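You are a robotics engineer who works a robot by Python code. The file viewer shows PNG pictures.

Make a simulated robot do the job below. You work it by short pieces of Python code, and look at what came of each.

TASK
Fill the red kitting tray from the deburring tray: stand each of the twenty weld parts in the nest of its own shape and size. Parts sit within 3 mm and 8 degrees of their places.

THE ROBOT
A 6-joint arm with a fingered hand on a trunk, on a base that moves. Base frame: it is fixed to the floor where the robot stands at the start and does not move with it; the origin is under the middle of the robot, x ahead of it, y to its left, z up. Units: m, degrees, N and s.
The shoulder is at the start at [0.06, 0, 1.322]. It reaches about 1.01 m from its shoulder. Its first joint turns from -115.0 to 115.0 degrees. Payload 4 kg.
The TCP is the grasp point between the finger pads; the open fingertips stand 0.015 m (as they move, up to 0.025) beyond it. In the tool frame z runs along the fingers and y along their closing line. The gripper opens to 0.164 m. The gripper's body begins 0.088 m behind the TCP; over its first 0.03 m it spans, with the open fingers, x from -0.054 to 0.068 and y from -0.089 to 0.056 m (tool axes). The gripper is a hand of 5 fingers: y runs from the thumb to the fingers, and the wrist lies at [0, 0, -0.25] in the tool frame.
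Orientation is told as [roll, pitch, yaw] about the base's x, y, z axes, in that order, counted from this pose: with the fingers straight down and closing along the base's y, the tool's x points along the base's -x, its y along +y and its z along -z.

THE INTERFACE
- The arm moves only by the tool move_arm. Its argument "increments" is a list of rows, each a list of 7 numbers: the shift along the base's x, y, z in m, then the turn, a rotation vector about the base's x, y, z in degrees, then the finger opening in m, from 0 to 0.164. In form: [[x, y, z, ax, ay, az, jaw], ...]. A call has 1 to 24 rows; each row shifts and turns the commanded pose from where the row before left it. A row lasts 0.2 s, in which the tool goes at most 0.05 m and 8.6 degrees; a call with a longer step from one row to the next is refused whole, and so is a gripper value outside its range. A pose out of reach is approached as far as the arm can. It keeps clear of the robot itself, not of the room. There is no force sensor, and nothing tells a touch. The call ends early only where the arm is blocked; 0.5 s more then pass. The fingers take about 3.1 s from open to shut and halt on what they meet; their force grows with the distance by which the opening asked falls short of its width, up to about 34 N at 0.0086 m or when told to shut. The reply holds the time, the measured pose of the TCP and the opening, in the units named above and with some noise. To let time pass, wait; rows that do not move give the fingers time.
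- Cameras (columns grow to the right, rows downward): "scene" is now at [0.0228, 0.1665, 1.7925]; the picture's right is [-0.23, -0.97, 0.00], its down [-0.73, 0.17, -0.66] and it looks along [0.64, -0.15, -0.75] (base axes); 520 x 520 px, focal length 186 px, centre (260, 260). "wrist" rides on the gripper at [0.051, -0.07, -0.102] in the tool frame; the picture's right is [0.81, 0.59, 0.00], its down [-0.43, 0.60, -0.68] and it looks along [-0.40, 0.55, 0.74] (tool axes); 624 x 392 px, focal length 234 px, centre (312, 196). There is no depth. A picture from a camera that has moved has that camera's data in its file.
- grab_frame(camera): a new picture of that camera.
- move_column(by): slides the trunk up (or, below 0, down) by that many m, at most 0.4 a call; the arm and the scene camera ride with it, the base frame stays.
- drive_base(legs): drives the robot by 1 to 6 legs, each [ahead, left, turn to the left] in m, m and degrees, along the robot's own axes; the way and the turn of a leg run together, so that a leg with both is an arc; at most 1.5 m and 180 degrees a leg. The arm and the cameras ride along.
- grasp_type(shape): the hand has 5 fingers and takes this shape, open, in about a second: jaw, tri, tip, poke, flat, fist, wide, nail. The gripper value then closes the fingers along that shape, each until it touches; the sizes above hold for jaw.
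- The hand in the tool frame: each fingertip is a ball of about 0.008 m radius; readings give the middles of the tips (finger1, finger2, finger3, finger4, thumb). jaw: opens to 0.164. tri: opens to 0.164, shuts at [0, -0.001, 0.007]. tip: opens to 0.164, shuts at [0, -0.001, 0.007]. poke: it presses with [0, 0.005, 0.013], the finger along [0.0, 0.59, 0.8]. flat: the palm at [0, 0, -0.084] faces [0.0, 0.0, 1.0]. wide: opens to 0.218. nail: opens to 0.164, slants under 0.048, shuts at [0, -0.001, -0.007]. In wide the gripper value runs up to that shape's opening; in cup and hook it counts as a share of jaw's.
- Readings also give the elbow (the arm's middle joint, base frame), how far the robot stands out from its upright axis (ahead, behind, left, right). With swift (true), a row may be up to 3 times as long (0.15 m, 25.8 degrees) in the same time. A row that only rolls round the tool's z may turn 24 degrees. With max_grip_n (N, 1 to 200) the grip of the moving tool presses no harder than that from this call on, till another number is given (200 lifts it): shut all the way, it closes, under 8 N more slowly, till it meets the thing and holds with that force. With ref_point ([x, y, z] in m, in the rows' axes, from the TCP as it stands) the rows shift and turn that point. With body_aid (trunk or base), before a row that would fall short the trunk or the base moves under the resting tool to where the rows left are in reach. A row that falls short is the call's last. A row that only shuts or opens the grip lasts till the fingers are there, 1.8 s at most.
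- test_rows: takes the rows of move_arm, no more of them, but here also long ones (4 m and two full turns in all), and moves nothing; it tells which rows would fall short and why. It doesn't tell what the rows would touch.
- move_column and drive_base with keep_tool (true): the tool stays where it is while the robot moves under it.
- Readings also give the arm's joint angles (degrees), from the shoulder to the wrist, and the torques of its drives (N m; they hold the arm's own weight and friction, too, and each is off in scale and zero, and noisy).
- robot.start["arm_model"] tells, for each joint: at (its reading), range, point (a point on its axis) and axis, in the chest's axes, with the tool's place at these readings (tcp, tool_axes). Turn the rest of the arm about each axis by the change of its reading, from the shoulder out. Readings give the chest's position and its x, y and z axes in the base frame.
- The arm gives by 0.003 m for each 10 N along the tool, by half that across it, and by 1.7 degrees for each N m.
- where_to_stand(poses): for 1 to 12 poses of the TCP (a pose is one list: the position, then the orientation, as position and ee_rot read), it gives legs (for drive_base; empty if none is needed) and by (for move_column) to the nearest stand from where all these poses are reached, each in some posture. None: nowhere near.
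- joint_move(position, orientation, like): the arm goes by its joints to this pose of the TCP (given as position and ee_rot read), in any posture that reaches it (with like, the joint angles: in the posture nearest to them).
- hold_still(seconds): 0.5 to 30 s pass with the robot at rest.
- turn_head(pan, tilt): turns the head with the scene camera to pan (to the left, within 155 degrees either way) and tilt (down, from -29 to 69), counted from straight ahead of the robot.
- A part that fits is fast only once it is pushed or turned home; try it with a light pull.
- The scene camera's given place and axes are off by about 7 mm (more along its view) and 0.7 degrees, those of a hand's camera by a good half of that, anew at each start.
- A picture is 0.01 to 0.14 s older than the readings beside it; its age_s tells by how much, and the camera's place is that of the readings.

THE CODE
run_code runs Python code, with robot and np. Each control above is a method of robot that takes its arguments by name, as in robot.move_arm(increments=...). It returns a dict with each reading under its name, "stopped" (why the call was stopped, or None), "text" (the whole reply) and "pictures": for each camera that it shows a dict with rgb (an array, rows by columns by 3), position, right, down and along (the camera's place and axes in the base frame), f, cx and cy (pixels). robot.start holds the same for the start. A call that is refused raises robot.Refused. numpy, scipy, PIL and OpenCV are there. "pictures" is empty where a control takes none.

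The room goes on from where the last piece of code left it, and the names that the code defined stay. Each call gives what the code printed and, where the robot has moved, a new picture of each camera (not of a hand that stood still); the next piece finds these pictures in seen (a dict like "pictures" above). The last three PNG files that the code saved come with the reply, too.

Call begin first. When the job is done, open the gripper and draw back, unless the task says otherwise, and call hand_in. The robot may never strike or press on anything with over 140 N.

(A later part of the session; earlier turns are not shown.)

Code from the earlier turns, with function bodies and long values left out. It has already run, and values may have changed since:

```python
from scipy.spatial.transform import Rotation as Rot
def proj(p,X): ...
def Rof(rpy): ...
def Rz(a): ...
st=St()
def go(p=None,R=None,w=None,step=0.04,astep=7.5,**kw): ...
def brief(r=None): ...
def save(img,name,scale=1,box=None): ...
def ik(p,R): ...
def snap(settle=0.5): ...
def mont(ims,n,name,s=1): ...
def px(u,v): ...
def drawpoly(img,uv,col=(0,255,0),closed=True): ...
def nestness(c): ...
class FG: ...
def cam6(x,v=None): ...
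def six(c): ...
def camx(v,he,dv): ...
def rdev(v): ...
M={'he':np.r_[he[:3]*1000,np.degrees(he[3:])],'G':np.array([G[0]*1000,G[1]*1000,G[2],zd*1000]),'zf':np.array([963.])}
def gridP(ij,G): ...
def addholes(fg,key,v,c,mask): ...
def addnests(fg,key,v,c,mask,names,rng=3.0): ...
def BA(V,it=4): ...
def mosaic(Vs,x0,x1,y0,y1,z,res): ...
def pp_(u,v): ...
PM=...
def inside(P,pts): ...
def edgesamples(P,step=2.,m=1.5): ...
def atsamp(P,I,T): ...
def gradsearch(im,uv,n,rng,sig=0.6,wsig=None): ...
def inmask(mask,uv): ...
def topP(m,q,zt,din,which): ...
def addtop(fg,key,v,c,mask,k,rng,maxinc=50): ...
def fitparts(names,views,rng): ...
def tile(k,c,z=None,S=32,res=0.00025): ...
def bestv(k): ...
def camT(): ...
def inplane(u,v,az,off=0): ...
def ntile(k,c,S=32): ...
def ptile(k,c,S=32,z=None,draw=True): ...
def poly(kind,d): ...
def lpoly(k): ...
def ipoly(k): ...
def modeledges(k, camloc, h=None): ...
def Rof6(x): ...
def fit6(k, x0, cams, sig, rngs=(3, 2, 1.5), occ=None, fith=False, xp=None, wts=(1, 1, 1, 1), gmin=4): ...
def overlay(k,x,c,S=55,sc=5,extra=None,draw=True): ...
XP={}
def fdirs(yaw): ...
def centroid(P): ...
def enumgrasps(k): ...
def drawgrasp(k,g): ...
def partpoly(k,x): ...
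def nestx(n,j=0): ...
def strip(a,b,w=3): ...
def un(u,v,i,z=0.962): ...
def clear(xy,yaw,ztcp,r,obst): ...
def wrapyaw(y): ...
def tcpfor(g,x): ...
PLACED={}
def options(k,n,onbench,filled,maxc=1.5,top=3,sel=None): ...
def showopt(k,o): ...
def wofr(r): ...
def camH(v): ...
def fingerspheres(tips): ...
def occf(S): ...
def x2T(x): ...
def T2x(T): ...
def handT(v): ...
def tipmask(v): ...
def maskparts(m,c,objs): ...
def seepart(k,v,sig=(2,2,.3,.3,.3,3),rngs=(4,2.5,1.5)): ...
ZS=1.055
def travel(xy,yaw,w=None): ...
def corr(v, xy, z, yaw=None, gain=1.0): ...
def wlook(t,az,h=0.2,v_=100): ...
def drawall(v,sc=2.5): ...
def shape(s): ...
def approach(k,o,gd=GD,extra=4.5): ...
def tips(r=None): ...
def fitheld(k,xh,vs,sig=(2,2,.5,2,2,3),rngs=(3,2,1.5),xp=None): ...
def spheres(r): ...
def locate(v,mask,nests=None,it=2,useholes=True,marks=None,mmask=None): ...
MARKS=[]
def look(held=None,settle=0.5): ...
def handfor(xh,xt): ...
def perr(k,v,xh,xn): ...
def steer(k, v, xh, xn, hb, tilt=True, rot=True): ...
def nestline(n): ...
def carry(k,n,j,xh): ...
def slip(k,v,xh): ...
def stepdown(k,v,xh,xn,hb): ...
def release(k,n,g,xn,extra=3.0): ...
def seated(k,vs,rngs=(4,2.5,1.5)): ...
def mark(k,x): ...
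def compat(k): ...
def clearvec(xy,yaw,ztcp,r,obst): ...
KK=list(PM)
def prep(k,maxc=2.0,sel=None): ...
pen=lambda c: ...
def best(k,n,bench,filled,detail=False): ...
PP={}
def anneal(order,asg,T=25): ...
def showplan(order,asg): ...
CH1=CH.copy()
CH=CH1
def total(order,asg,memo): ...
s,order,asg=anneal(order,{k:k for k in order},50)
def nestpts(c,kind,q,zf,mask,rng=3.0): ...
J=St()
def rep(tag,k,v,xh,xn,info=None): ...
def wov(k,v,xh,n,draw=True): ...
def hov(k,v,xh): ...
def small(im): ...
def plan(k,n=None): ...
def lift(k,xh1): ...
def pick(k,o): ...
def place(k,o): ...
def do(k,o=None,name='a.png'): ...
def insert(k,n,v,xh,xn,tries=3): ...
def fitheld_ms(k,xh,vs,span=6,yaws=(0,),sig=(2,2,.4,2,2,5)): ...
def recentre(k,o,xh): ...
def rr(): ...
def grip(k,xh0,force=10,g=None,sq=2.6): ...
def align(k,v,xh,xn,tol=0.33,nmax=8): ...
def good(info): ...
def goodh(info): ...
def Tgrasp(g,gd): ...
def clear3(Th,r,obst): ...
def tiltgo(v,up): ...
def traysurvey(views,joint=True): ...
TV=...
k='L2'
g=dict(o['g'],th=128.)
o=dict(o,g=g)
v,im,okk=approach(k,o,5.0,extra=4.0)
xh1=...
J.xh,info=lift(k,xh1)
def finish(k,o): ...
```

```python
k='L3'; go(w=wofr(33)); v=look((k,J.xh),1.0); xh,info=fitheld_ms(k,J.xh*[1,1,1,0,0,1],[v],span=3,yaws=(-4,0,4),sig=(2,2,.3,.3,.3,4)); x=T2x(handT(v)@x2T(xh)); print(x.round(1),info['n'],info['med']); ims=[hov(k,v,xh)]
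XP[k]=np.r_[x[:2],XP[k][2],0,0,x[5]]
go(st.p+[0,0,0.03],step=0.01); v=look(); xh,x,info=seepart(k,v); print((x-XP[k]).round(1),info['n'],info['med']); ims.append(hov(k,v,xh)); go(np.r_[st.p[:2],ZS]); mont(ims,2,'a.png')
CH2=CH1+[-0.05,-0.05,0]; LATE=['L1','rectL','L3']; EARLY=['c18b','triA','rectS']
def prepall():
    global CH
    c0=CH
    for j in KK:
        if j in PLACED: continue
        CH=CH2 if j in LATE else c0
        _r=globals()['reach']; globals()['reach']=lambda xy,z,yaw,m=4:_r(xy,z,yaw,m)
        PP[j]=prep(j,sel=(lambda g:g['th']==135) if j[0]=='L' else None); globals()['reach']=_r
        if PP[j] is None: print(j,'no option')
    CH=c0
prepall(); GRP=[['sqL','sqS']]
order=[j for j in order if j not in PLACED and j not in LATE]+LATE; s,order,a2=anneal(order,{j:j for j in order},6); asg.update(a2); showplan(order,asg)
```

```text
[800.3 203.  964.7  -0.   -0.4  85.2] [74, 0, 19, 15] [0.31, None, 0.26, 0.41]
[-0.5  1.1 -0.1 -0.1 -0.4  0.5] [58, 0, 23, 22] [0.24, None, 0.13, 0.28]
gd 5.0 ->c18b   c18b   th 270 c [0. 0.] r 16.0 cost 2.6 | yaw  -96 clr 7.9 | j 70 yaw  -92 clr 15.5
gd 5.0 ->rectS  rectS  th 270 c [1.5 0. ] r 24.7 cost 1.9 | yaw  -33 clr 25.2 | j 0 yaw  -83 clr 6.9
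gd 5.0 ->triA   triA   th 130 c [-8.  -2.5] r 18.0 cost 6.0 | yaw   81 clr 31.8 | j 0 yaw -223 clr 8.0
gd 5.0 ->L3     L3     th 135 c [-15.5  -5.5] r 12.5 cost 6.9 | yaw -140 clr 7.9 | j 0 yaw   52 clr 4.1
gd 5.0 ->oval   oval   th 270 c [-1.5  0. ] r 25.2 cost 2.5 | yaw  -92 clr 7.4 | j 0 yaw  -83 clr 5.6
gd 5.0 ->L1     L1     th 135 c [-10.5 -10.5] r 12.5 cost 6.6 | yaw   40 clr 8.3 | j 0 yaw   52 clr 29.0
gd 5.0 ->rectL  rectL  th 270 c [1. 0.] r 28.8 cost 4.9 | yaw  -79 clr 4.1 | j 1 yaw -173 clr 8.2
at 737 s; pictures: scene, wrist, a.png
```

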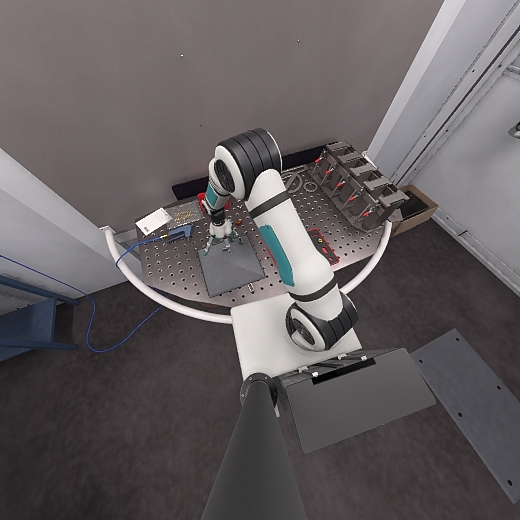

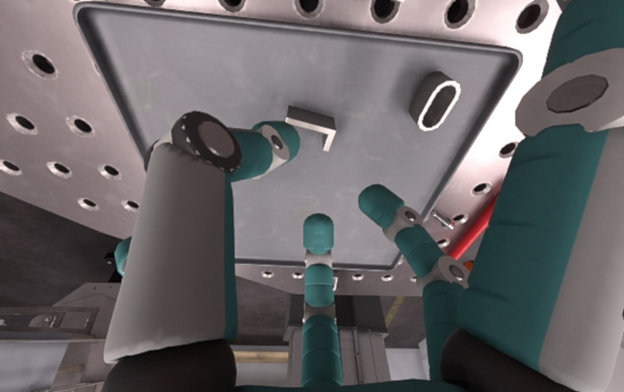

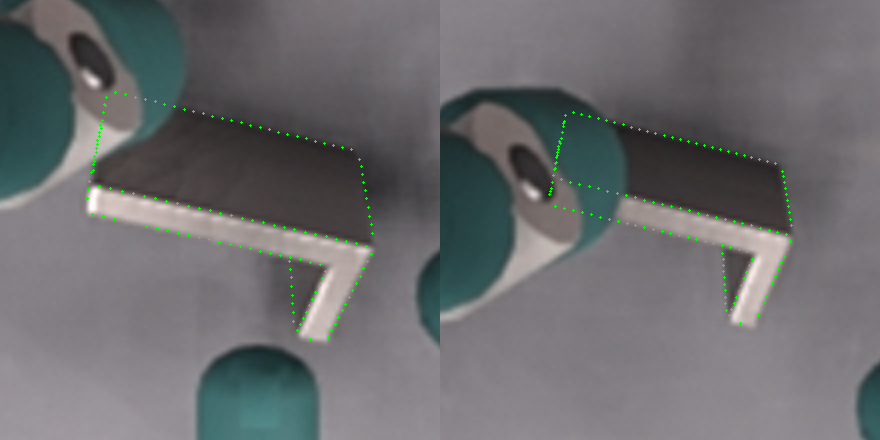

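```python
def do(k,o=None,name='a.png'):
    o=o or plan(k); r=False
    if min(o['c1'],o['c2'])<2.5: print('too tight'); return False
    try: r=pick(k,o) and place(k,o)
    finally: mont(J.ims,min(4,len(J.ims)),name,0.9)
    print(k,'DONE' if r else 'STOPPED',len(PLACED)); return r
if do('c18b'): prepall(); do('rectS',name='b.png')
```

```text
gd 5.0 -> c18b c18b   th 270 c [0. 0.] r 16.0 cost 2.6 | yaw  -96 clr 7.9 | j 70 yaw  -92 clr 15.5
hover (4, 0, 0) seen-map [ 0.  -0.2 -0.2 -0.  -0.1  0. ] [30, 40, 9, 4] [0.31, 0.35, 0.35, 0.21]
down (2, 0, 0) seen-map [-0.   0.2  0.1 -0.1 -0.   0. ] err [-1.2 -0.2  1.7] [40, 40, 6, 11] [0.25, 0.38, 0.07, 0.29]
down (2, 0, 0) seen-map [ 0.1  0.1  0.1 -0.1 -0.  -0.2] err [-0.2 -0.5 -0.3] [40, 40, 6, 9] [0.29, 0.38, 0.14, 0.23]
  gripped [-0.5  0.5  0.  -0.4  0.8 -0.1] [10, 32, 6, 6] [0.17, 0.31, 0.16, 0.33] w 0.0175 r [13.6, 13.3, 13.8] idle z 4.9
  lifted [ 0.1  0.1 -0.1 -0.1 -0.5 -0. ] xh [  0.1   0.5 -13.9  -0.1   0.6  89.3] [10, 32, 12, 7] [0.22, 0.28, 0.09, 0.1]
  over (0, 1, 2) err [ 0.64 -0.07] h 18.6 yaw 0.0 tilt [-0.1  0.6] ('xh', [0.4, 0.6, -14.0, -0.9, 0.1, 89.3], [22, 64, 18, 14], [0.39, 0.22, 0.14, 0.08]) vis-rd [-0.7 -0.1  0.9]
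  h8 (0, 1, 2) err [-0.85  0.34] h 8.9 yaw 0.0 tilt [-0.3  0.3] ('xh', [0.4, 0.7, -14.0, -1.1, 0.2, 89.3], [33, 93, 24, 16], [0.42, 0.22, 0.1, 0.09]) vis-rd [0.2 0.2 0.6]
  align (0, 0, 1) err [ 1.07 -0.52] h 0.6 yaw 0.0 tilt [-0.2  0.3]  vis-rd [-0.5 -0.7 -0.9]
  align (0, 0, 2) err [-0.16  0.45] h 3.6 yaw 0.0 tilt [-0.1  0.3]  vis-rd [-0.7  0.1 -0.9]
  align (0, 0, 2) err [-0.78  0.  ] h 1.9 yaw 0.0 tilt [-0.1  0.2]  vis-rd [-0.4 -0.2 -0.2]
  align (0, 0, 2) err [-0.77  0.04] h 1.9 yaw 0.0 tilt [0.  0.1]  vis-rd [-0.4 -0.2 -0.2]
  align (0, 0, 1) err [ 0.79 -0.66] h 2.1 yaw 0.0 tilt [0. 0.]  vis-rd [-0.4  0.9 -0.5]
  align (0, 0, 2) err [-0.58  0.86] h 1.3 yaw 0.0 tilt [ 0.1 -0.1]  vis-rd [ 0.6 -0.   0.5]
  align (0, 0, 1) err [ 0.12 -0.08] h 1.8 yaw 0.0 tilt [ 0.1 -0.1]  vis-rd [-0.1  0.7 -0.7]
  in (0, 0, 1) err [0.68 0.04] h -2.3 yaw 0.0 tilt [ 0.1 -0.1]  vis-rd [ 0.3 -0.1 -0.6]
   slip px [-0.06  0.14] [ 0.02  0.06  0.14  0.46 -0.02 -0.  ] tips z [4.9, 4.6, 5.1, 4.5, 4.8] tq [-20.29, -4.01, -0.2]
  in (0, 0, 1) err [-0.18 -0.24] h -5.1 yaw 0.0 tilt [ 0.1 -0.1]  vis-rd [ 0.5 -0.6 -0.8]
   slip px [0.28 0.02] [-0.36  0.05  0.11  0.12  0.95 -0.03] tips z [4.9, 4.6, 5.3, 4.5, 4.8] tq [-20.51, -4.01, -0.16]
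SEATED? c18b offset [ 0.47 -0.49] top 976.28 tilt [-0.4  0.4] yaw 2.2 [81, 99, 5, 34] [0.14, 0.14, nan, 0.52] sd z 0.49
c18b DONE 14
gd 5.0 -> rectS rectS  th 270 c [1.5 0. ] r 24.7 cost 1.9 | yaw  -33 clr 25.2 | j 0 yaw  -83 clr 6.9
hover (1, 0, 0) seen-map [ 0.5  0.1 -0.2 -0.1  0.4  0.1] [44, 43, 16, 16] [0.09, 0.14, 0.24, 0.14]
down (0, 0, 0) seen-map [ 0.2  0.2  0.1 -0.3 -0.2  0.1] err [-0.8  0.8 -0.4] [46, 34, 15, 7] [0.1, 0.1, 1.52, 1.73]
down (0, 0, 0) seen-map [-0.   0.5 -0.1 -0.   0.3  0.1] err [ 0.8 -0.8  0.9] [66, 50, 12, 25] [0.1, 0.09, 0.44, 0.18]
down (1, 0, 0) seen-map [-0.2  0.1  0.2  0.1  0.2  0.1] err [ 0.3  0.1 -0.4] [66, 50, 17, 24] [0.11, 0.09, 0.49, 0.14]
  gripped [-0.2 -0.6  0.1 -1.1  0.4 -0.2] [45, 46, 15, 16] [0.09, 0.09, 0.2, 0.15] w 0.0324 r [23.1, 22.5, 22.2] idle z 5.0
  lifted [-0.1 -0.3  0.  -0.6  0.2 -0.4] xh [ -0.1  -2.1 -13.7  -1.3   0.6  89.5] [41, 46, 18, 14] [0.12, 0.08, 0.06, 0.12]
  over (0, 1, 2) err [0.44 1.81] h 17.5 yaw -0.5 tilt [ 0.4 -1.6] ('xh', [0.6, -1.7, -13.6, 0.1, 0.6, 88.6], [92, 90, 44, 18], [0.16, 0.12, 0.32, 0.38]) vis-rd [1.7 0.7 0.2]
  h8 (0, 0, 2) err [-0.37 -1.44] h 7.6 yaw 0.0 tilt [ 0.2 -0. ] ('xh', [0.5, -1.6, -13.5, 0.3, 0.8, 88.7], [136, 134, 71, 28], [0.14, 0.15, 0.34, 0.19]) vis-rd [ 0.9  0.1 -0.9]
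  align (0, 0, 2) err [0.4  0.58] h 1.9 yaw 0.2 tilt [ 0.1 -0.1]  vis-rd [ 0.5  0.1 -1.3]
  align (0, 0, 2) err [ 0.27 -0.14] h 1.9 yaw 0.2 tilt [ 0.3 -0. ]  vis-rd [ 0.9  0.7 -0.4]
  in (0, 0, 2) err [0.08 0.34] h -2.2 yaw 0.2 tilt [ 0.3 -0. ]  vis-rd [ 1.1 -0.  -0.8]
   slip px [0.14 0.26] [ 0.19  0.2  -0.06 -0.2  -0.6  -0.08] tips z [5.0, 4.8, 5.5, 5.3, 5.0] tq [-17.85, -2.29, -0.12]
  in (0, 0, 2) err [0.08 0.02] h -4.5 yaw 0.2 tilt [ 0.3 -0. ]  vis-rd [ 1.3  0.7 -1.1]
   slip px [0.13 0.28] [ 0.08  0.07  0.12 -0.24 -0.39 -0.17] tips z [5.0, 4.8, 5.5, 5.3, 5.0] tq [-18.01, -1.88, -0.11]
SEATED? rectS offset [-0.51 -0.1 ] top 977.62 tilt [0.5 0.8] yaw -1.8 [137, 117, 0, 31] [0.11, 0.11, None, 0.33] sd z 0.45
rectS DONE 15
at 806 s; pictures: scene, wrist, a.png, b.png
```

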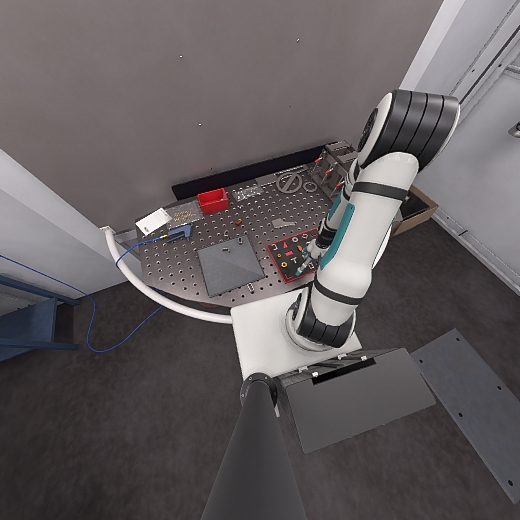

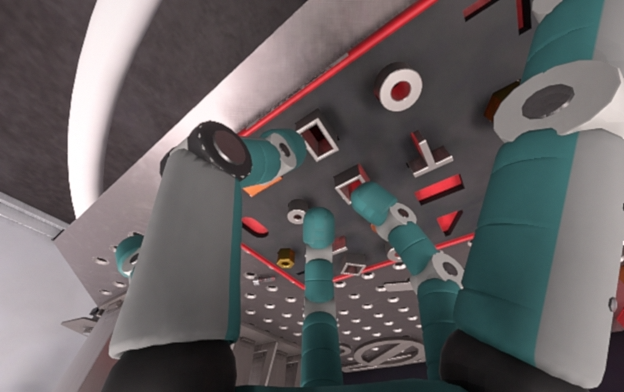

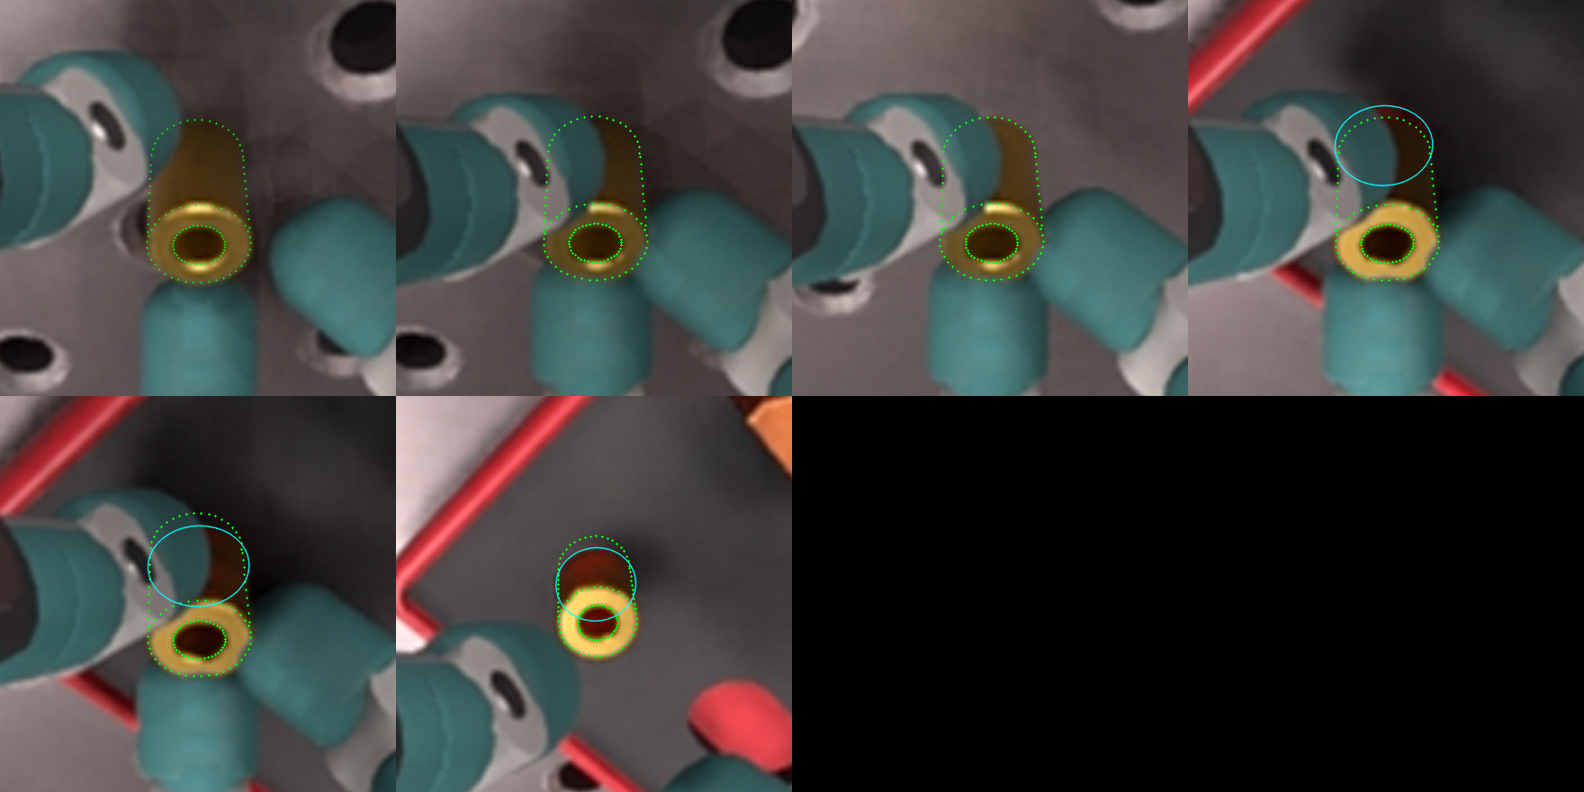

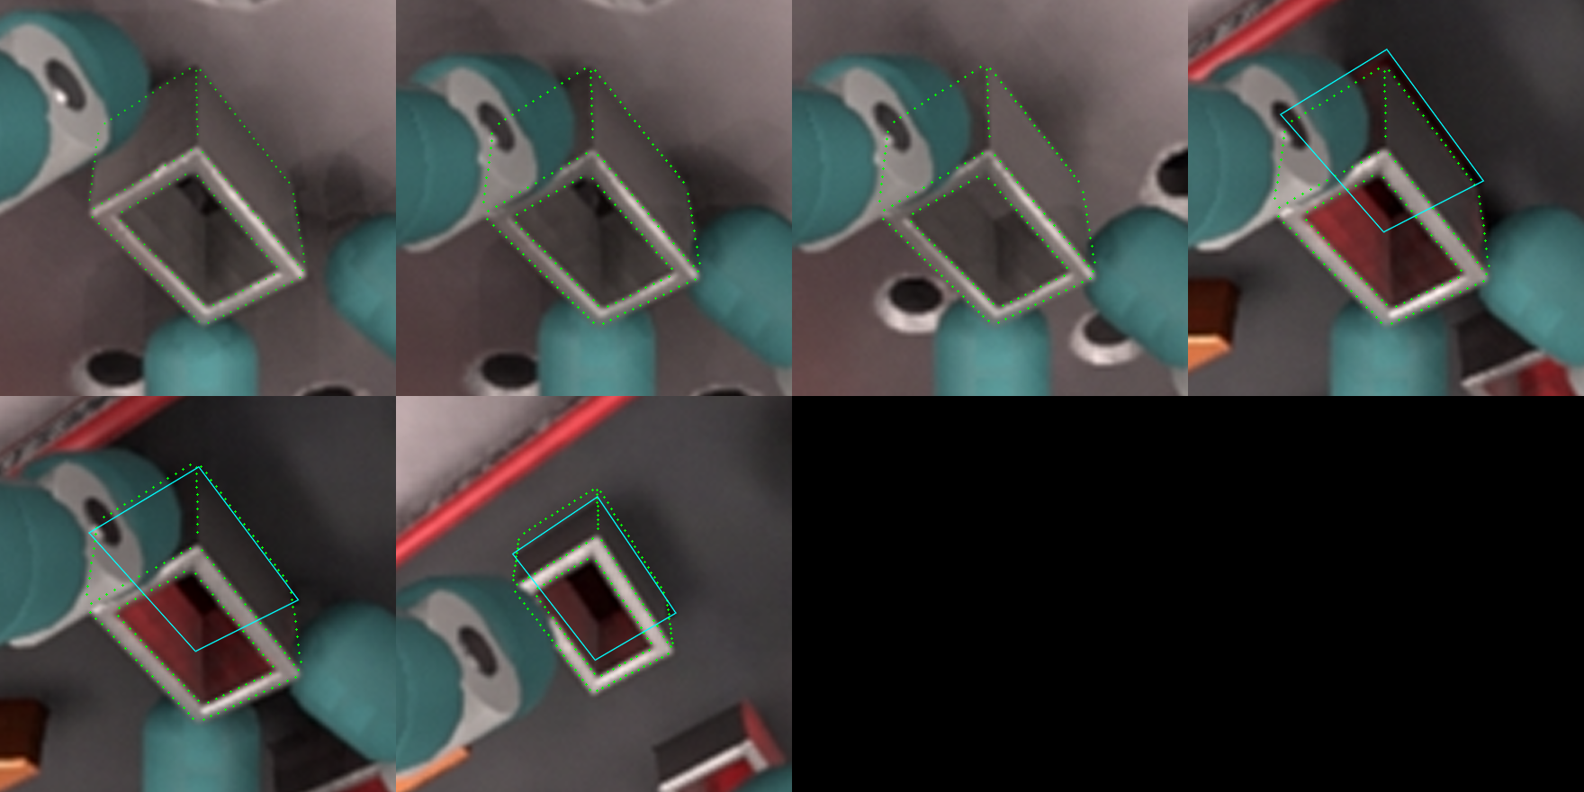

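```python
prepall(); do('triA')
```

```text
gd 5.0 -> triA triA   th 130 c [-8.  -2.5] r 18.0 cost 6.0 | yaw   81 clr 31.8 | j 0 yaw -223 clr 8.0
hover (2, 0, 0) seen-map [-0.3  0.6 -0.3 -0.   0.1 -0.4] [53, 0, 17, 19] [0.18, None, 0.19, 0.27]
down (1, 0, 0) seen-map [ 0.3  0.2 -0.5 -0.3  0.1  0.6] err [-0.9 -0.4 -0.7] [66, 0, 15, 26] [0.16, None, 0.25, 0.23]
down (1, 0, 0) seen-map [ 0.4  0.2 -0.5 -0.3  0.2  0.6] err [ 0.4 -0.  -0.4] [66, 0, 14, 26] [0.21, None, 0.18, 0.18]
  gripped [-0.8  1.1 -0.1 -0.3 -0.6 -3.6] [31, 0, 9, 22] [0.28, None, 0.18, 0.34] w 0.0197 r [15.0, 16.1, 14.7] idle z 2.9
  lifted [-0.1 -0.  -0.1  0.7  0.8  0.4] xh [  -4.    -7.   -14.7    0.1    0.2 -133. ] [31, 0, 15, 11] [0.11, None, 0.13, 0.03]
  over (0, 1, 1) err [-3.61  1.57] h 17.8 yaw -0.6 tilt [0.9 1.2] ('xh', [-4.1, -7.0, -14.5, -0.1, -1.3, -134.5], [62, 0, 28, 44], [0.2, None, 0.08, 0.24]) vis-rd [-0.9  0.7 -0.4]
  h8 (0, 0, 1) err [1.06 0.57] h 7.7 yaw -0.4 tilt [-0.1  0.1] ('xh', [-4.1, -7.1, -14.5, 0.0, -1.5, -134.6], [94, 0, 42, 65], [0.16, None, 0.07, 0.23]) vis-rd [-1.4 -1.2  0.1]
CARRY ODD
triA STOPPED 15
at 837 s; pictures: scene, wrist, a.png
```

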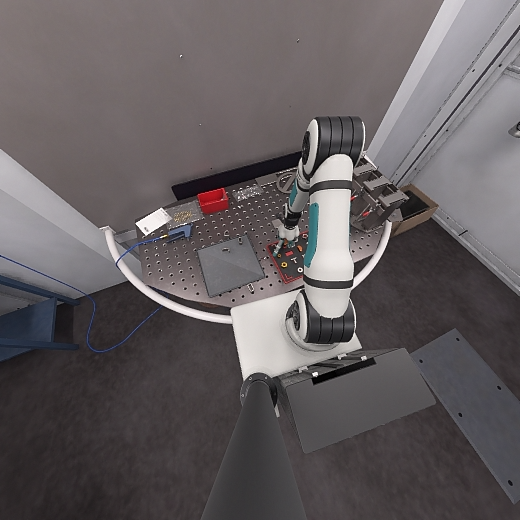

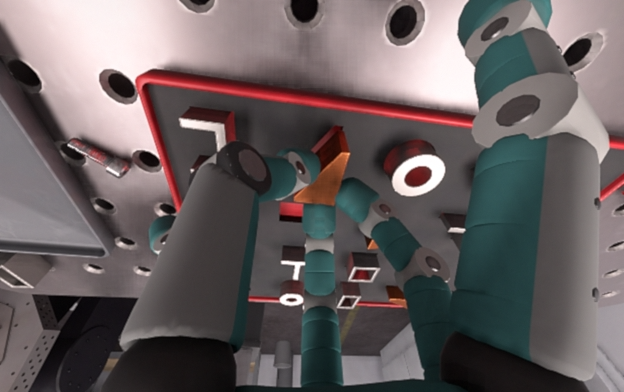

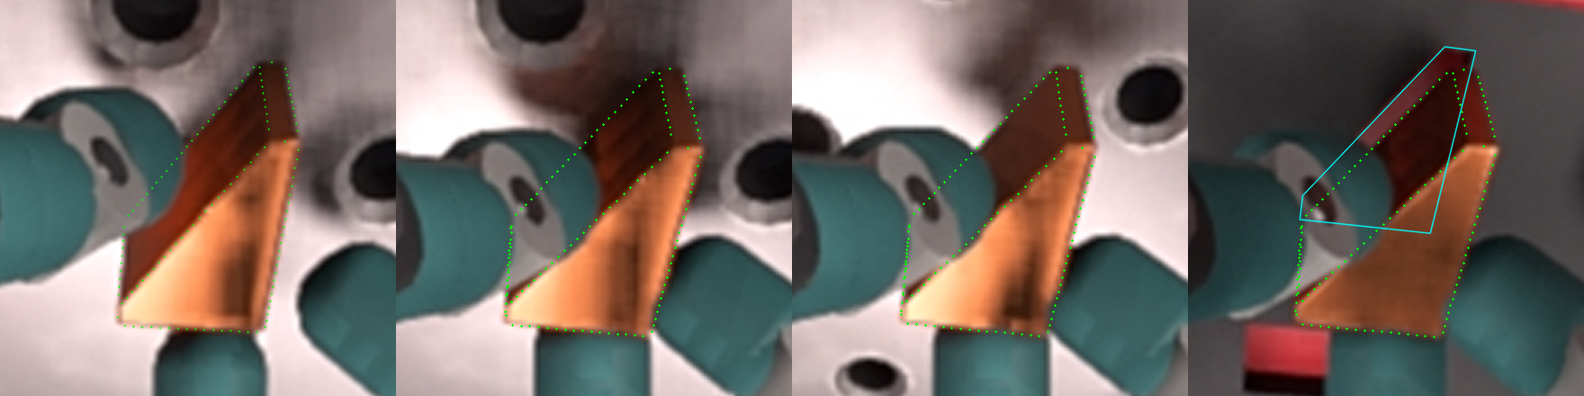

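```python
import inspect
def addtop(fg,key,v,c,mask,k,rng,maxinc=50,frac=0.3):
    m=PM[k]; q=M['p'+k]; zt=M['z'+k][0]; din=M.get('i'+k); d=np.r_[q[:2],zt]/1000-c['position']
    if np.degrees(np.arctan2(np.hypot(*d[:2]),-d[2]))>maxinc+(5 if maxinc>52 else 0) or d@c['along']<0.03: return 0
    im=c['rgb'].astype(np.float32); tot=0
    for which in ([0,1] if m['inner'] else [0]):
        P=topP(m,q,zt,din,which); I,T=edgesamples(P)
        f3=lambda P,T,z,I=I:np.c_[atsamp(P,I,T),np.full(len(I),z)]/1000
        uv=proj(c,f3(P,T,zt)); t=proj(c,f3(P,T+0.01,zt))-uv; t/=np.linalg.norm(t,axis=1)[:,None]; n=np.c_[t[:,1],-t[:,0]]
        dd,g=gradsearch(im,uv,n,rng); gd_=inmask(mask,uv)&(g>5)
        if gd_.sum()<frac*len(I): continue
        tgt=(uv+n*dd[:,None])[gd_];n=n[gd_];w=np.minimum(1,g[gd_]/20)/0.5; tot+=1
        def fn(he,dv,q,zt,din=None,I=I[gd_],T=T[gd_],tgt=tgt,n=n,w=w,which=which):
            P=topP(m,q,zt,din,which); X=np.c_[atsamp(P,I,T),np.full(len(I),zt[0])]/1000
            return ((proj(camx(v,he,dv),X)-tgt)*n).sum(1)*w
        fg.add(['he',key,'p'+k,'z'+k]+(['i'+k] if which else []),fn,1.2)
    return tot
k='triA'; v=look((k,J.xh)); rep('now',k,v,J.xh,J.xn); print(v['sd'].round(2)); J.ims=[wov(k,v,J.xh,'triA')]
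print(insert(k,'triA',v,J.xh,J.xn) and finish(k,J.o)); mont(J.ims,4,'a.png')
```

```text
now (0, 1, 1) err [0.95 0.61] h 7.8 yaw -0.4 tilt [-0.1  0.1]  vis-rd [-1.3 -1.1  0.2]
[0.17 0.23 0.27 0.07 0.07 0.07]
  align (0, 1, 1) err [-0.13  0.3 ] h 1.7 yaw 0.6 tilt [-0.3  0.3]  vis-rd [ 0.3 -0.2 -0.8]
  in (0, 1, 1) err [ 0.48 -0.33] h -2.5 yaw 0.6 tilt [-0.3  0.3]  vis-rd [-0.3  0.1 -0.4]
   slip px [ 0.14 -0.03] [-0.05 -0.05  0.08 -0.08 -0.31  0.49] tips z [4.6, 6.5, 4.8, 2.5, 6.2] tq [-21.52, -4.83, -0.32]
  in (0, 1, 1) err [0.28 0.75] h -5.3 yaw 0.6 tilt [-0.3  0.3]  vis-rd [-0.8  0.5 -0.1]
   slip px [ 0.25 -0.08] [-0.05  1.16 -0.77  3.04  1.21  0.11] tips z [4.6, 6.5, 6.5, 2.5, 6.2] tq [-21.24, -4.71, -0.26]
SEATED? triA offset [ 0.54 -0.04] top 976.99 tilt [0.  0.4] yaw -1.3 [142, 0, 0, 47] [0.19, None, None, 0.49] sd z 0.59
True
at 846 s; pictures: scene, wrist, a.png
```

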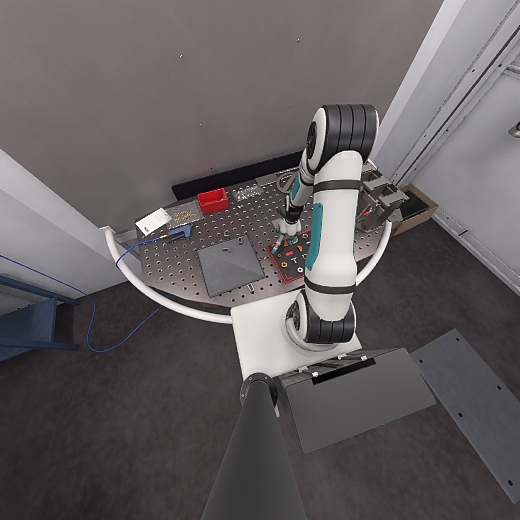

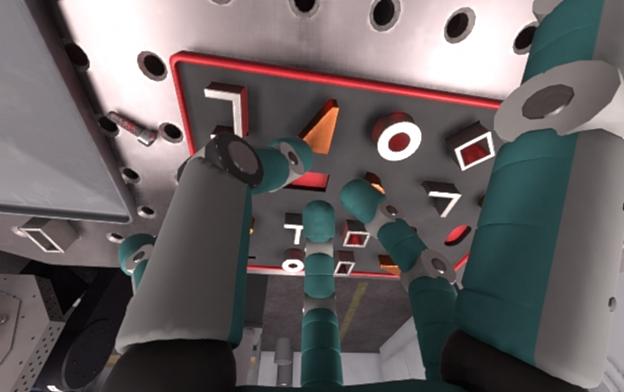

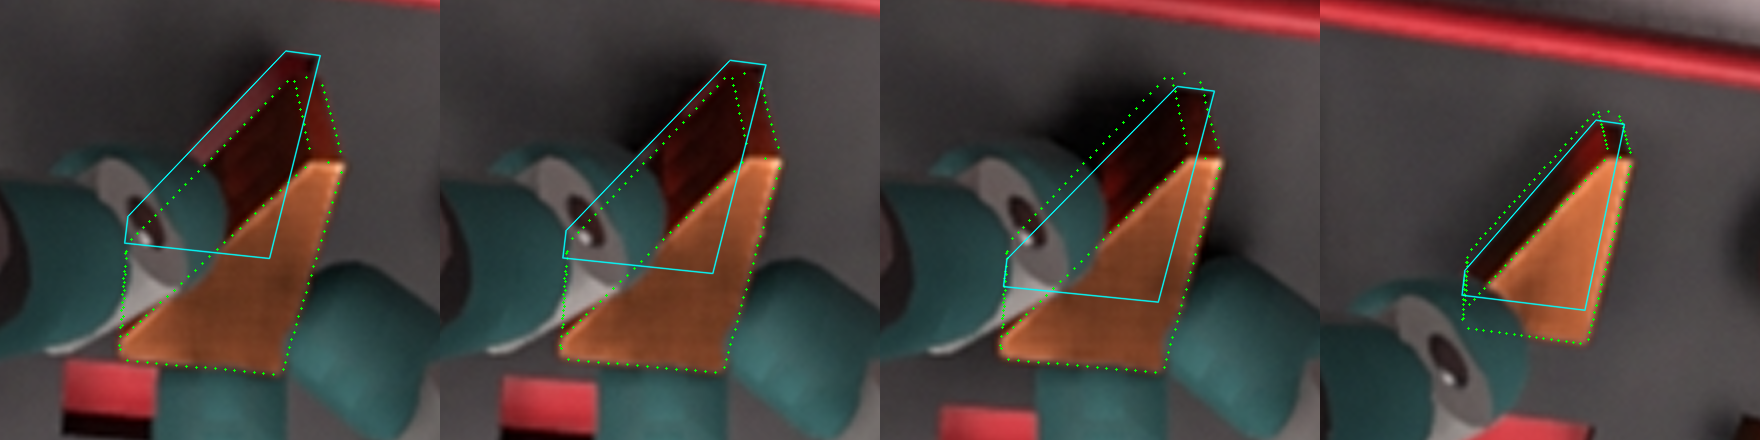

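```python
travel((720,-130),-100); v=snap(); d0=rdev(v); b0=np.array(st.last['robot x, y, heading']); ch0=np.array(st.last['chest position'])
r=robot.drive_base(legs=[[-0.05,-0.05,0]]); print(r['stopped']); r=robot.hold_still(seconds=1.0); st.last=r
b1=np.array(r['robot x, y, heading']); print(b0,b1,ch0,r['chest position'],r['position'],r['ee_rot'])
dR=Rz(b1[2]-b0[2]); st.p=np.r_[b1[:2],0]+dR@(st.p-np.r_[b0[:2],0]); st.R=dR@st.R; CH=CH1+np.r_[b1[:2]-b0[:2],0]; CH2=CH
v=snap(); print(d0.round(1),rdev(v).round(1))
shape('wide'); robot.hold_still(seconds=1.0)
for t,az in [((850,0),-10),((830,-150),-100),((850,50),-170)]:
    v=wlook(t,az,0.22); print(v['n'],(v['dv']-rdev(v)).round(2),rdev(v).round(1))
save(drawall(v,2.2),'a.png')
```

```text
None
[ 0.2353 -0.0014 -0.    ] [ 0.1866 -0.0475 -0.4   ] [ 0.2392 -0.0002  1.39  ] [0.1898, -0.0485, 1.392] [0.6676, -0.178, 1.0515] [-0.2, 0.1, -99.7]
[-3.4  2.1 -3.1  0.2  0.1  0.4] [-2.7  1.5 -3.5  0.1  0.2  0.7]
(14, 0, 0) [-0.43  0.28  0.83 -0.03 -0.   -0.03] [-2.   2.9 -3.2 -0.   0.3  0.8]
(4, 1, 0) [-0.45  0.54  0.49  0.03  0.02  0.05] [-2.   1.2 -3.7  0.4 -0.   0.6]
(6, 0, 0) [ 0.43  0.12 -0.12 -0.   -0.02 -0.01] [-5.3  2.8 -3.6  0.  -0.   0.8]
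at 864 s; pictures: scene, wrist, a.png
```

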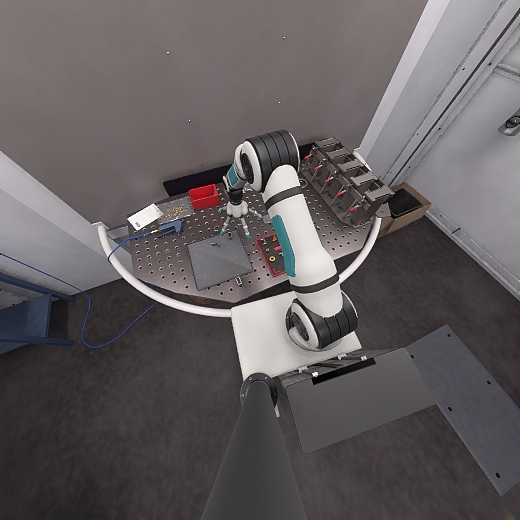

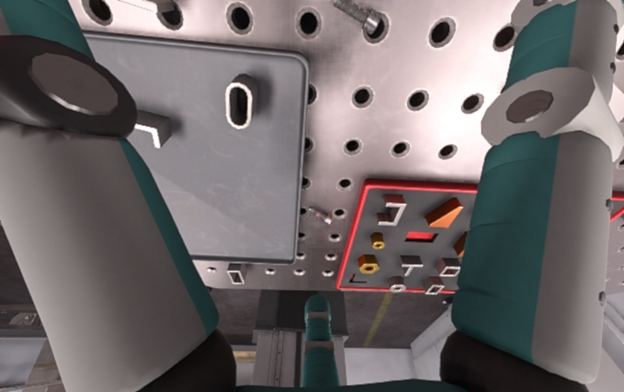

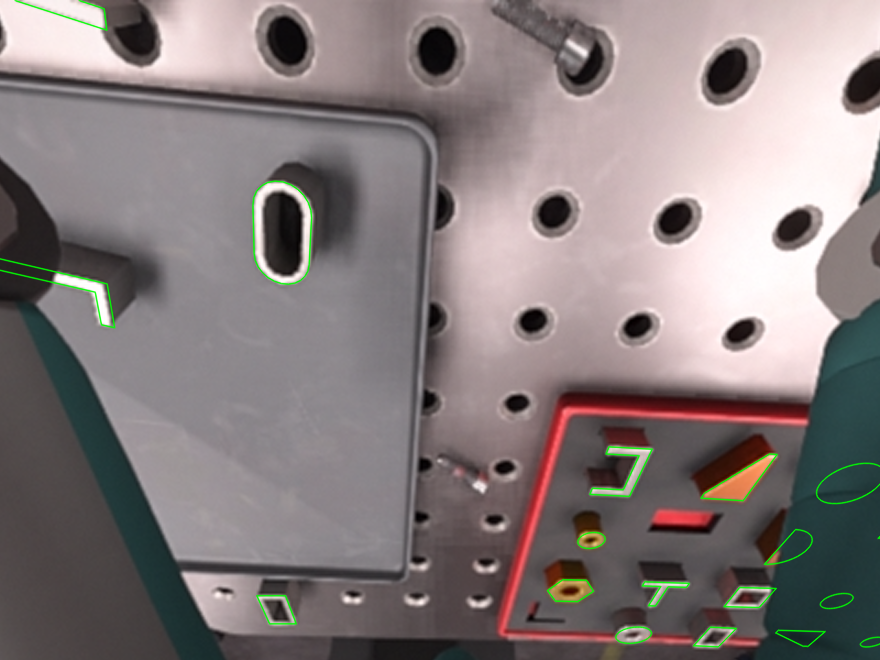

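```python
st.p=st.p+np.array([-3,2.3,-3.4])/1000; st.R=Rot.from_rotvec([0.1,0.1,0.7],degrees=True).as_matrix()@st.R
Ws=traysurvey(TV); print(np.mean([rdev(v) for v in Ws],0).round(1)); mont([drawall(Ws[i],2.0) for i in (2,3,6,7)],2,'a.png')
prepall(); showplan(['L3','oval','L1','rectL'],asg)
```

```text
vis-rd mean [-0.14 -0.21 -0.04 -0.05  0.02  0.03]
c28    in c28    off [-0.4  0.3] yaw 0.0 top 978.1
c22    in c22    off [-0.8  0.6] yaw 0.0 top 977.9
hexL   in hexL   off [ 0.2 -0.5] yaw 1.6 top 977.6
U      in U      off [0.4 0.5] yaw -0.4 top 977.8
c18a   in c18a   off [-0.6  0.1] yaw 0.0 top 978.0
T      in T      off [-0.5  0.7] yaw 0.1 top 977.7
hexS   in hexS   off [0.1 0.3] yaw -3.0 top 977.4
triB   in triB   off [0.6 0.9] yaw 0.5 top 977.4
sqS    in sqL    off [-0.6 -0.1] yaw 1.0 top 977.7
half   in half   off [-0.8 -0.5] yaw -1.4 top 977.5
sqL    in sqS    off [-0.8 -0. ] yaw -0.8 top 977.6
L2     in L2     off [0.2 1. ] yaw 0.3 top 977.8
c35    in c35    off [-0.6 -0.1] yaw 0.0 top 978.0
c18b   in c18b   off [-0.   0.4] yaw 0.0 top 978.1
rectS  in rectS  off [-0.3 -0.2] yaw -1.4 top 977.8
triA   in triA   off [ 0.8 -0.2] yaw -1.4 top 977.6
[-1.   0.1  0.5 -0.   0.1 -0.1]
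gd 5.0 ->L3     L3     th 135 c [-15.5  -5.5] r 12.5 cost 6.9 | yaw -140 clr 7.9 | j 0 yaw   52 clr 4.1
gd 5.0 ->oval   oval   th 270 c [-1.5  0. ] r 25.2 cost 2.5 | yaw  -92 clr 7.4 | j 0 yaw  -83 clr 5.6
gd 5.0 ->L1     L1     th 135 c [-10.5 -10.5] r 12.5 cost 6.6 | yaw   40 clr 8.3 | j 0 yaw   52 clr 29.0
gd 5.0 ->rectL  rectL  th 270 c [1. 0.] r 28.8 cost 4.9 | yaw  -79 clr 4.1 | j 1 yaw -173 clr 8.2
at 898 s; pictures: scene, wrist, a.png
```

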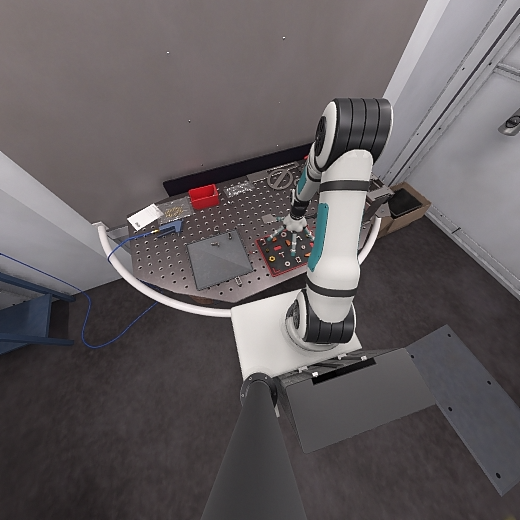

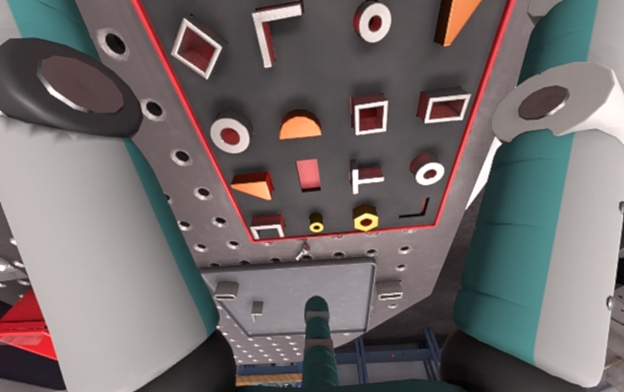

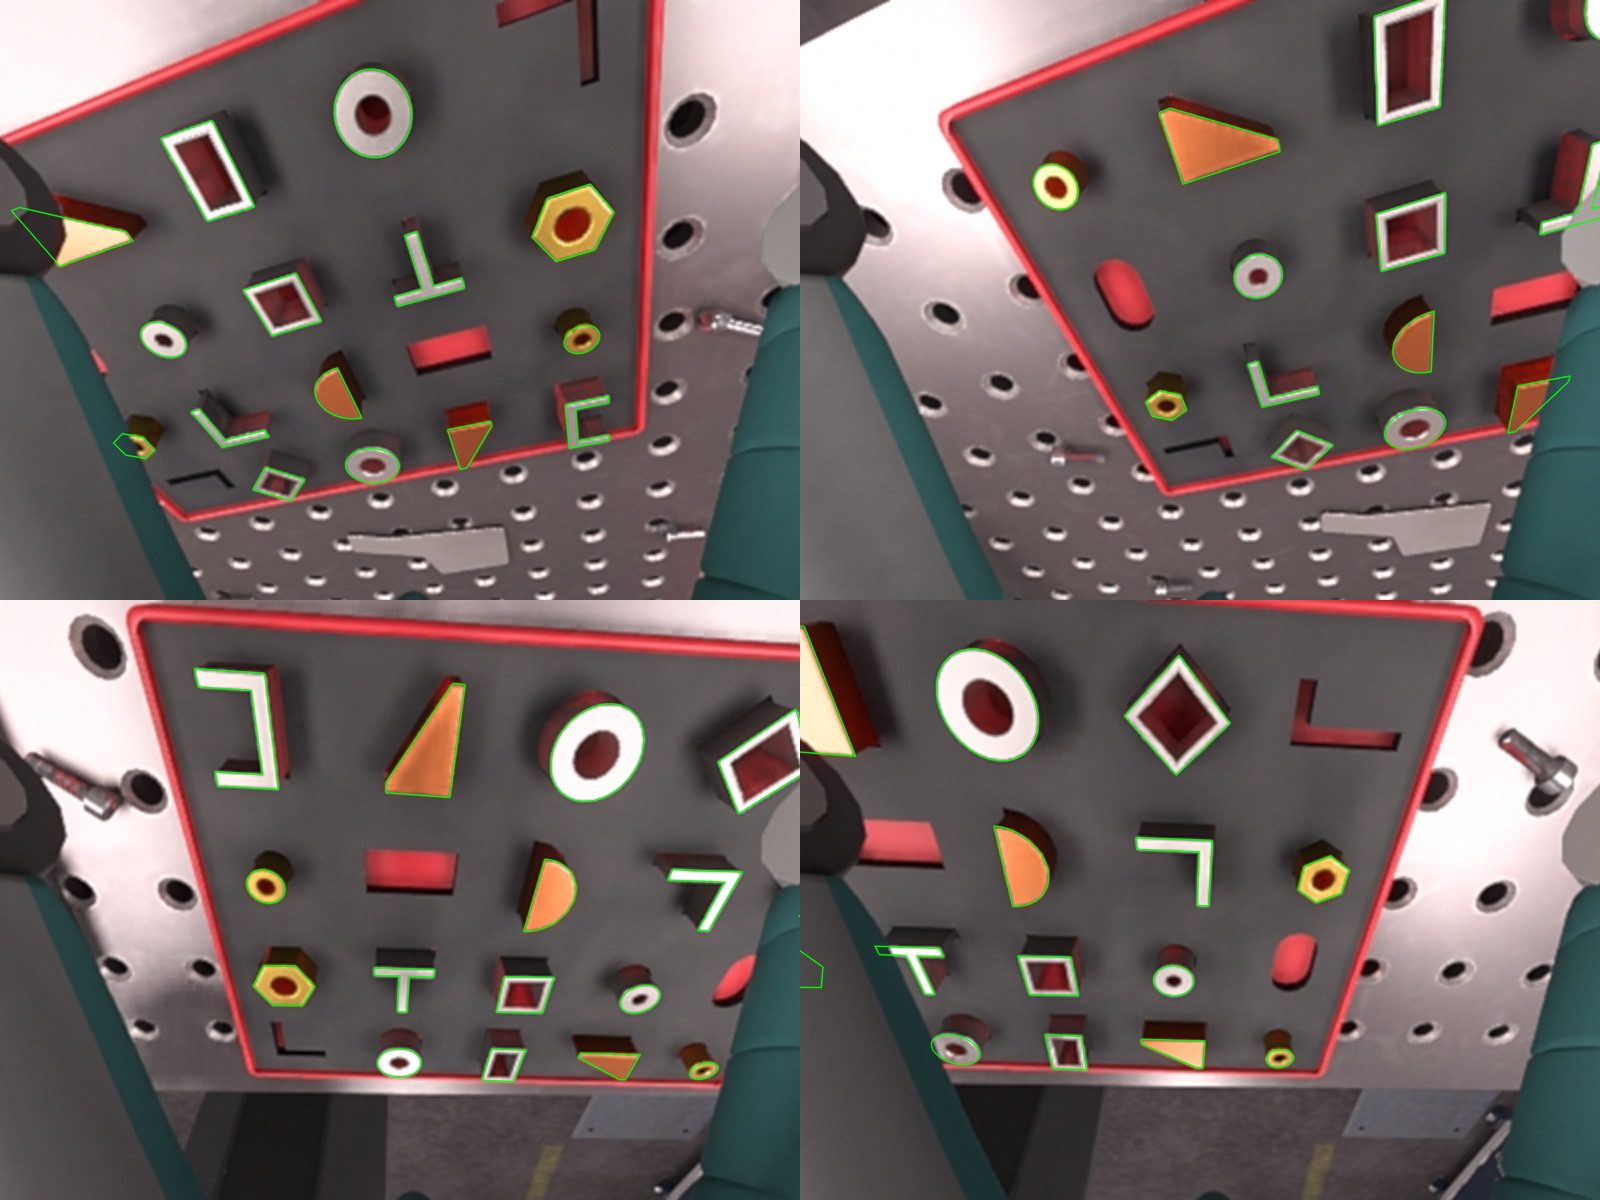

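```python
shape('tri'); k='L3'; o=plan(k); okk=pick(k,o); print(okk); mont(J.ims,3,'a.png')
```

```text
gd 5.0 -> L3 L3     th 135 c [-15.5  -5.5] r 12.5 cost 6.9 | yaw -140 clr 7.9 | j 0 yaw   52 clr 4.1
hover (0, 0, 0) seen-map [ 1.4  0.1 -0.1  0.   0.1  0.1] [54, 0, 24, 19] [0.36, None, 0.19, 0.18]
down (0, 0, 0) seen-map [-1.2  0.3 -0.1  0.   0.3  0.2] err [-0.2 -0.4 -0.5] [64, 0, 22, 16] [0.29, None, 0.2, 0.27]
  gripped [ 0.1  0.1 -0.2  0.6 -0.2 -0.3] [34, 0, 18, 13] [0.4, None, 0.24, 0.18] w 0.0076 r [8.9, 10.2, 10.2] idle z 5.0
  lifted [-0.1  0.1 -0.2  0.6  0.3 -0.1] xh [  -6.7  -14.5  -14.6    0.7    0.1 -135.4] [34, 0, 18, 9] [0.61, None, 0.18, 0.48]
True
at 916 s; pictures: scene, wrist, a.png
```

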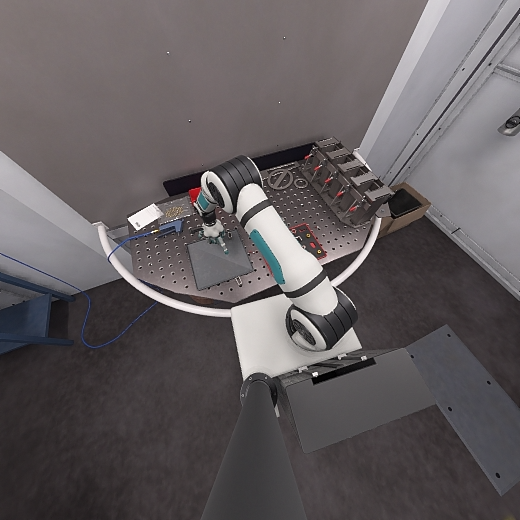

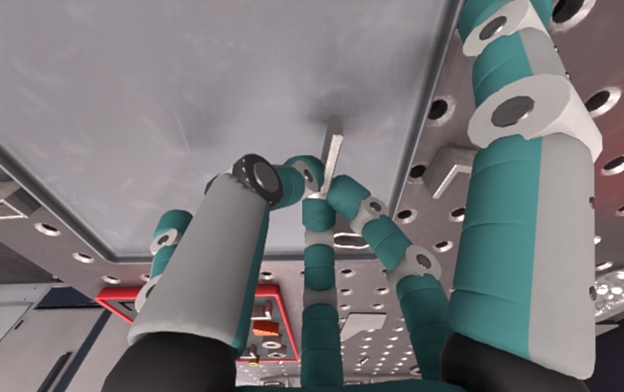

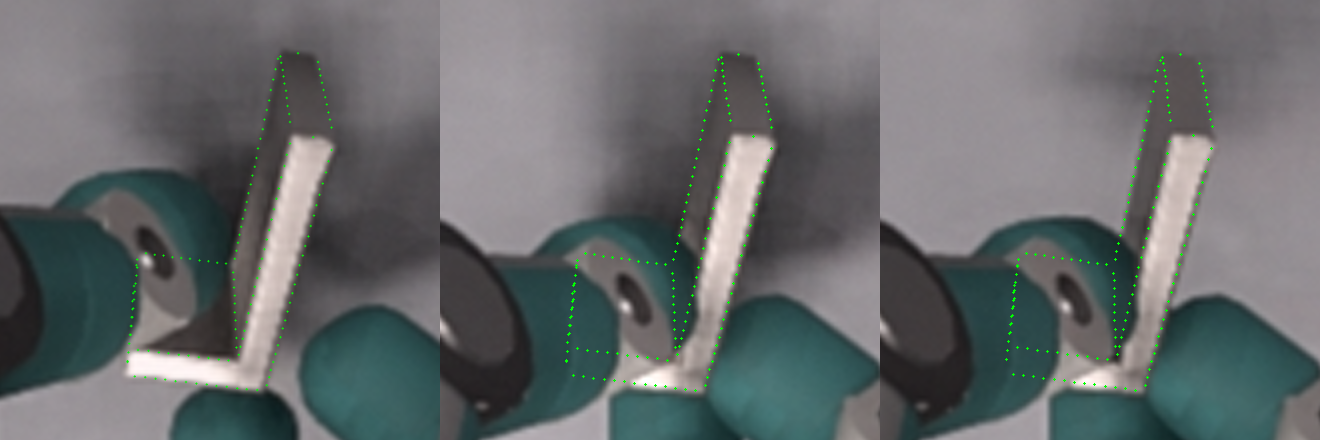

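```python
def goodh(info): return info['n'][0]+info['n'][1]>=12 and info['med'][0] is not None and info['med'][0]<0.85
J.ims=[]; print(place(k,o)); mont(J.ims,4,'a.png'); brief()
```

```text
over (2, 2, 1) err [ 0.36 -0.34] h 22.5 yaw 0.6 tilt [0.5 0.4] ('xh', [-6.7, -14.6, -14.8, 1.3, -0.3, -134.6], [66, 0, 41, 34], [0.21, None, 0.23, 0.35]) vis-rd [-1.3 -0.4 -0.8]
  h8 (1, 1, 1) err [-0.18 -0.15] h 8.0 yaw 0.1 tilt [ 0.1 -0.3] ('xh', [-6.6, -14.5, -14.9, 1.3, -0.5, -134.6], [99, 0, 62, 54], [0.2, None, 0.23, 0.21]) vis-rd [ 0.9 -0.6 -1.3]
  align (1, 0, 1) err [-0.72  0.27] h 0.5 yaw 0.3 tilt [-0.  -0.3]  vis-rd [-1.2 -0.4  0.3]
  align (1, 1, 1) err [-0.41  0.25] h 2.9 yaw -0.1 tilt [-0.1 -0.3]  vis-rd [-1.2  0.4  1.6]
  align (1, 0, 1) err [-0.51  0.25] h 1.1 yaw -0.2 tilt [-0.  -0.3]  vis-rd [0.4 0.3 0.4]
  align (1, 0, 1) err [0.72 0.26] h 2.9 yaw -0.4 tilt [-0.  -0.5]  vis-rd [0.5 0.4 0.2]
  align (1, 1, 2) err [-0.44 -0.58] h 1.8 yaw -0.6 tilt [ 0.  -0.5]  vis-rd [-0.9 -0.  -0.4]
  align (1, 1, 1) err [-0.54 -0.05] h 2.4 yaw 0.1 tilt [ 0.3 -0. ]  vis-rd [ 0.6  1.2 -0.4]
  in (1, 0, 1) err [-0.19 -0.  ] h -2.6 yaw 0.1 tilt [ 0.3 -0. ]  vis-rd [-0.2 -0.3 -0.7]
   slip px [0.36 0.72] [ 0.33  0.41 -0.19 -0.9  -0.7   0.08] tips z [5.1, 6.7, 6.0, 4.6, 5.0] tq [-24.71, -6.32, -0.25]
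  in (1, 0, 2) err [-0.13  0.08] h -4.8 yaw 0.1 tilt [ 0.3 -0. ]  vis-rd [ 0.6  0.6 -0.1]
   slip px [0.21 0.09] [ 0.2   0.35 -0.32  0.28 -0.63  0.22] tips z [5.1, 6.7, 6.0, 4.6, 5.9] tq [-24.71, -6.16, -0.24]
SEATED? L3 offset [-0.06 -0.02] top 977.02 tilt [ 0.3 -0.7] yaw 0.8 [155, 0, 58, 50] [0.14, None, nan, 0.46] sd z 0.89
True
t 942.6 pos [0.7711, -0.2895, 1.0335] rot [-1.0, 0.5, 52.7] w 0.0158 | cmd [ 0.7725 -0.2885  1.0342] [-1.0156  0.3645 52.8839] J [24.2, 50.5, 0.0, 92.8, -1.2, 35.8, -166.0]
at 943 s; pictures: scene, wrist, a.png
```

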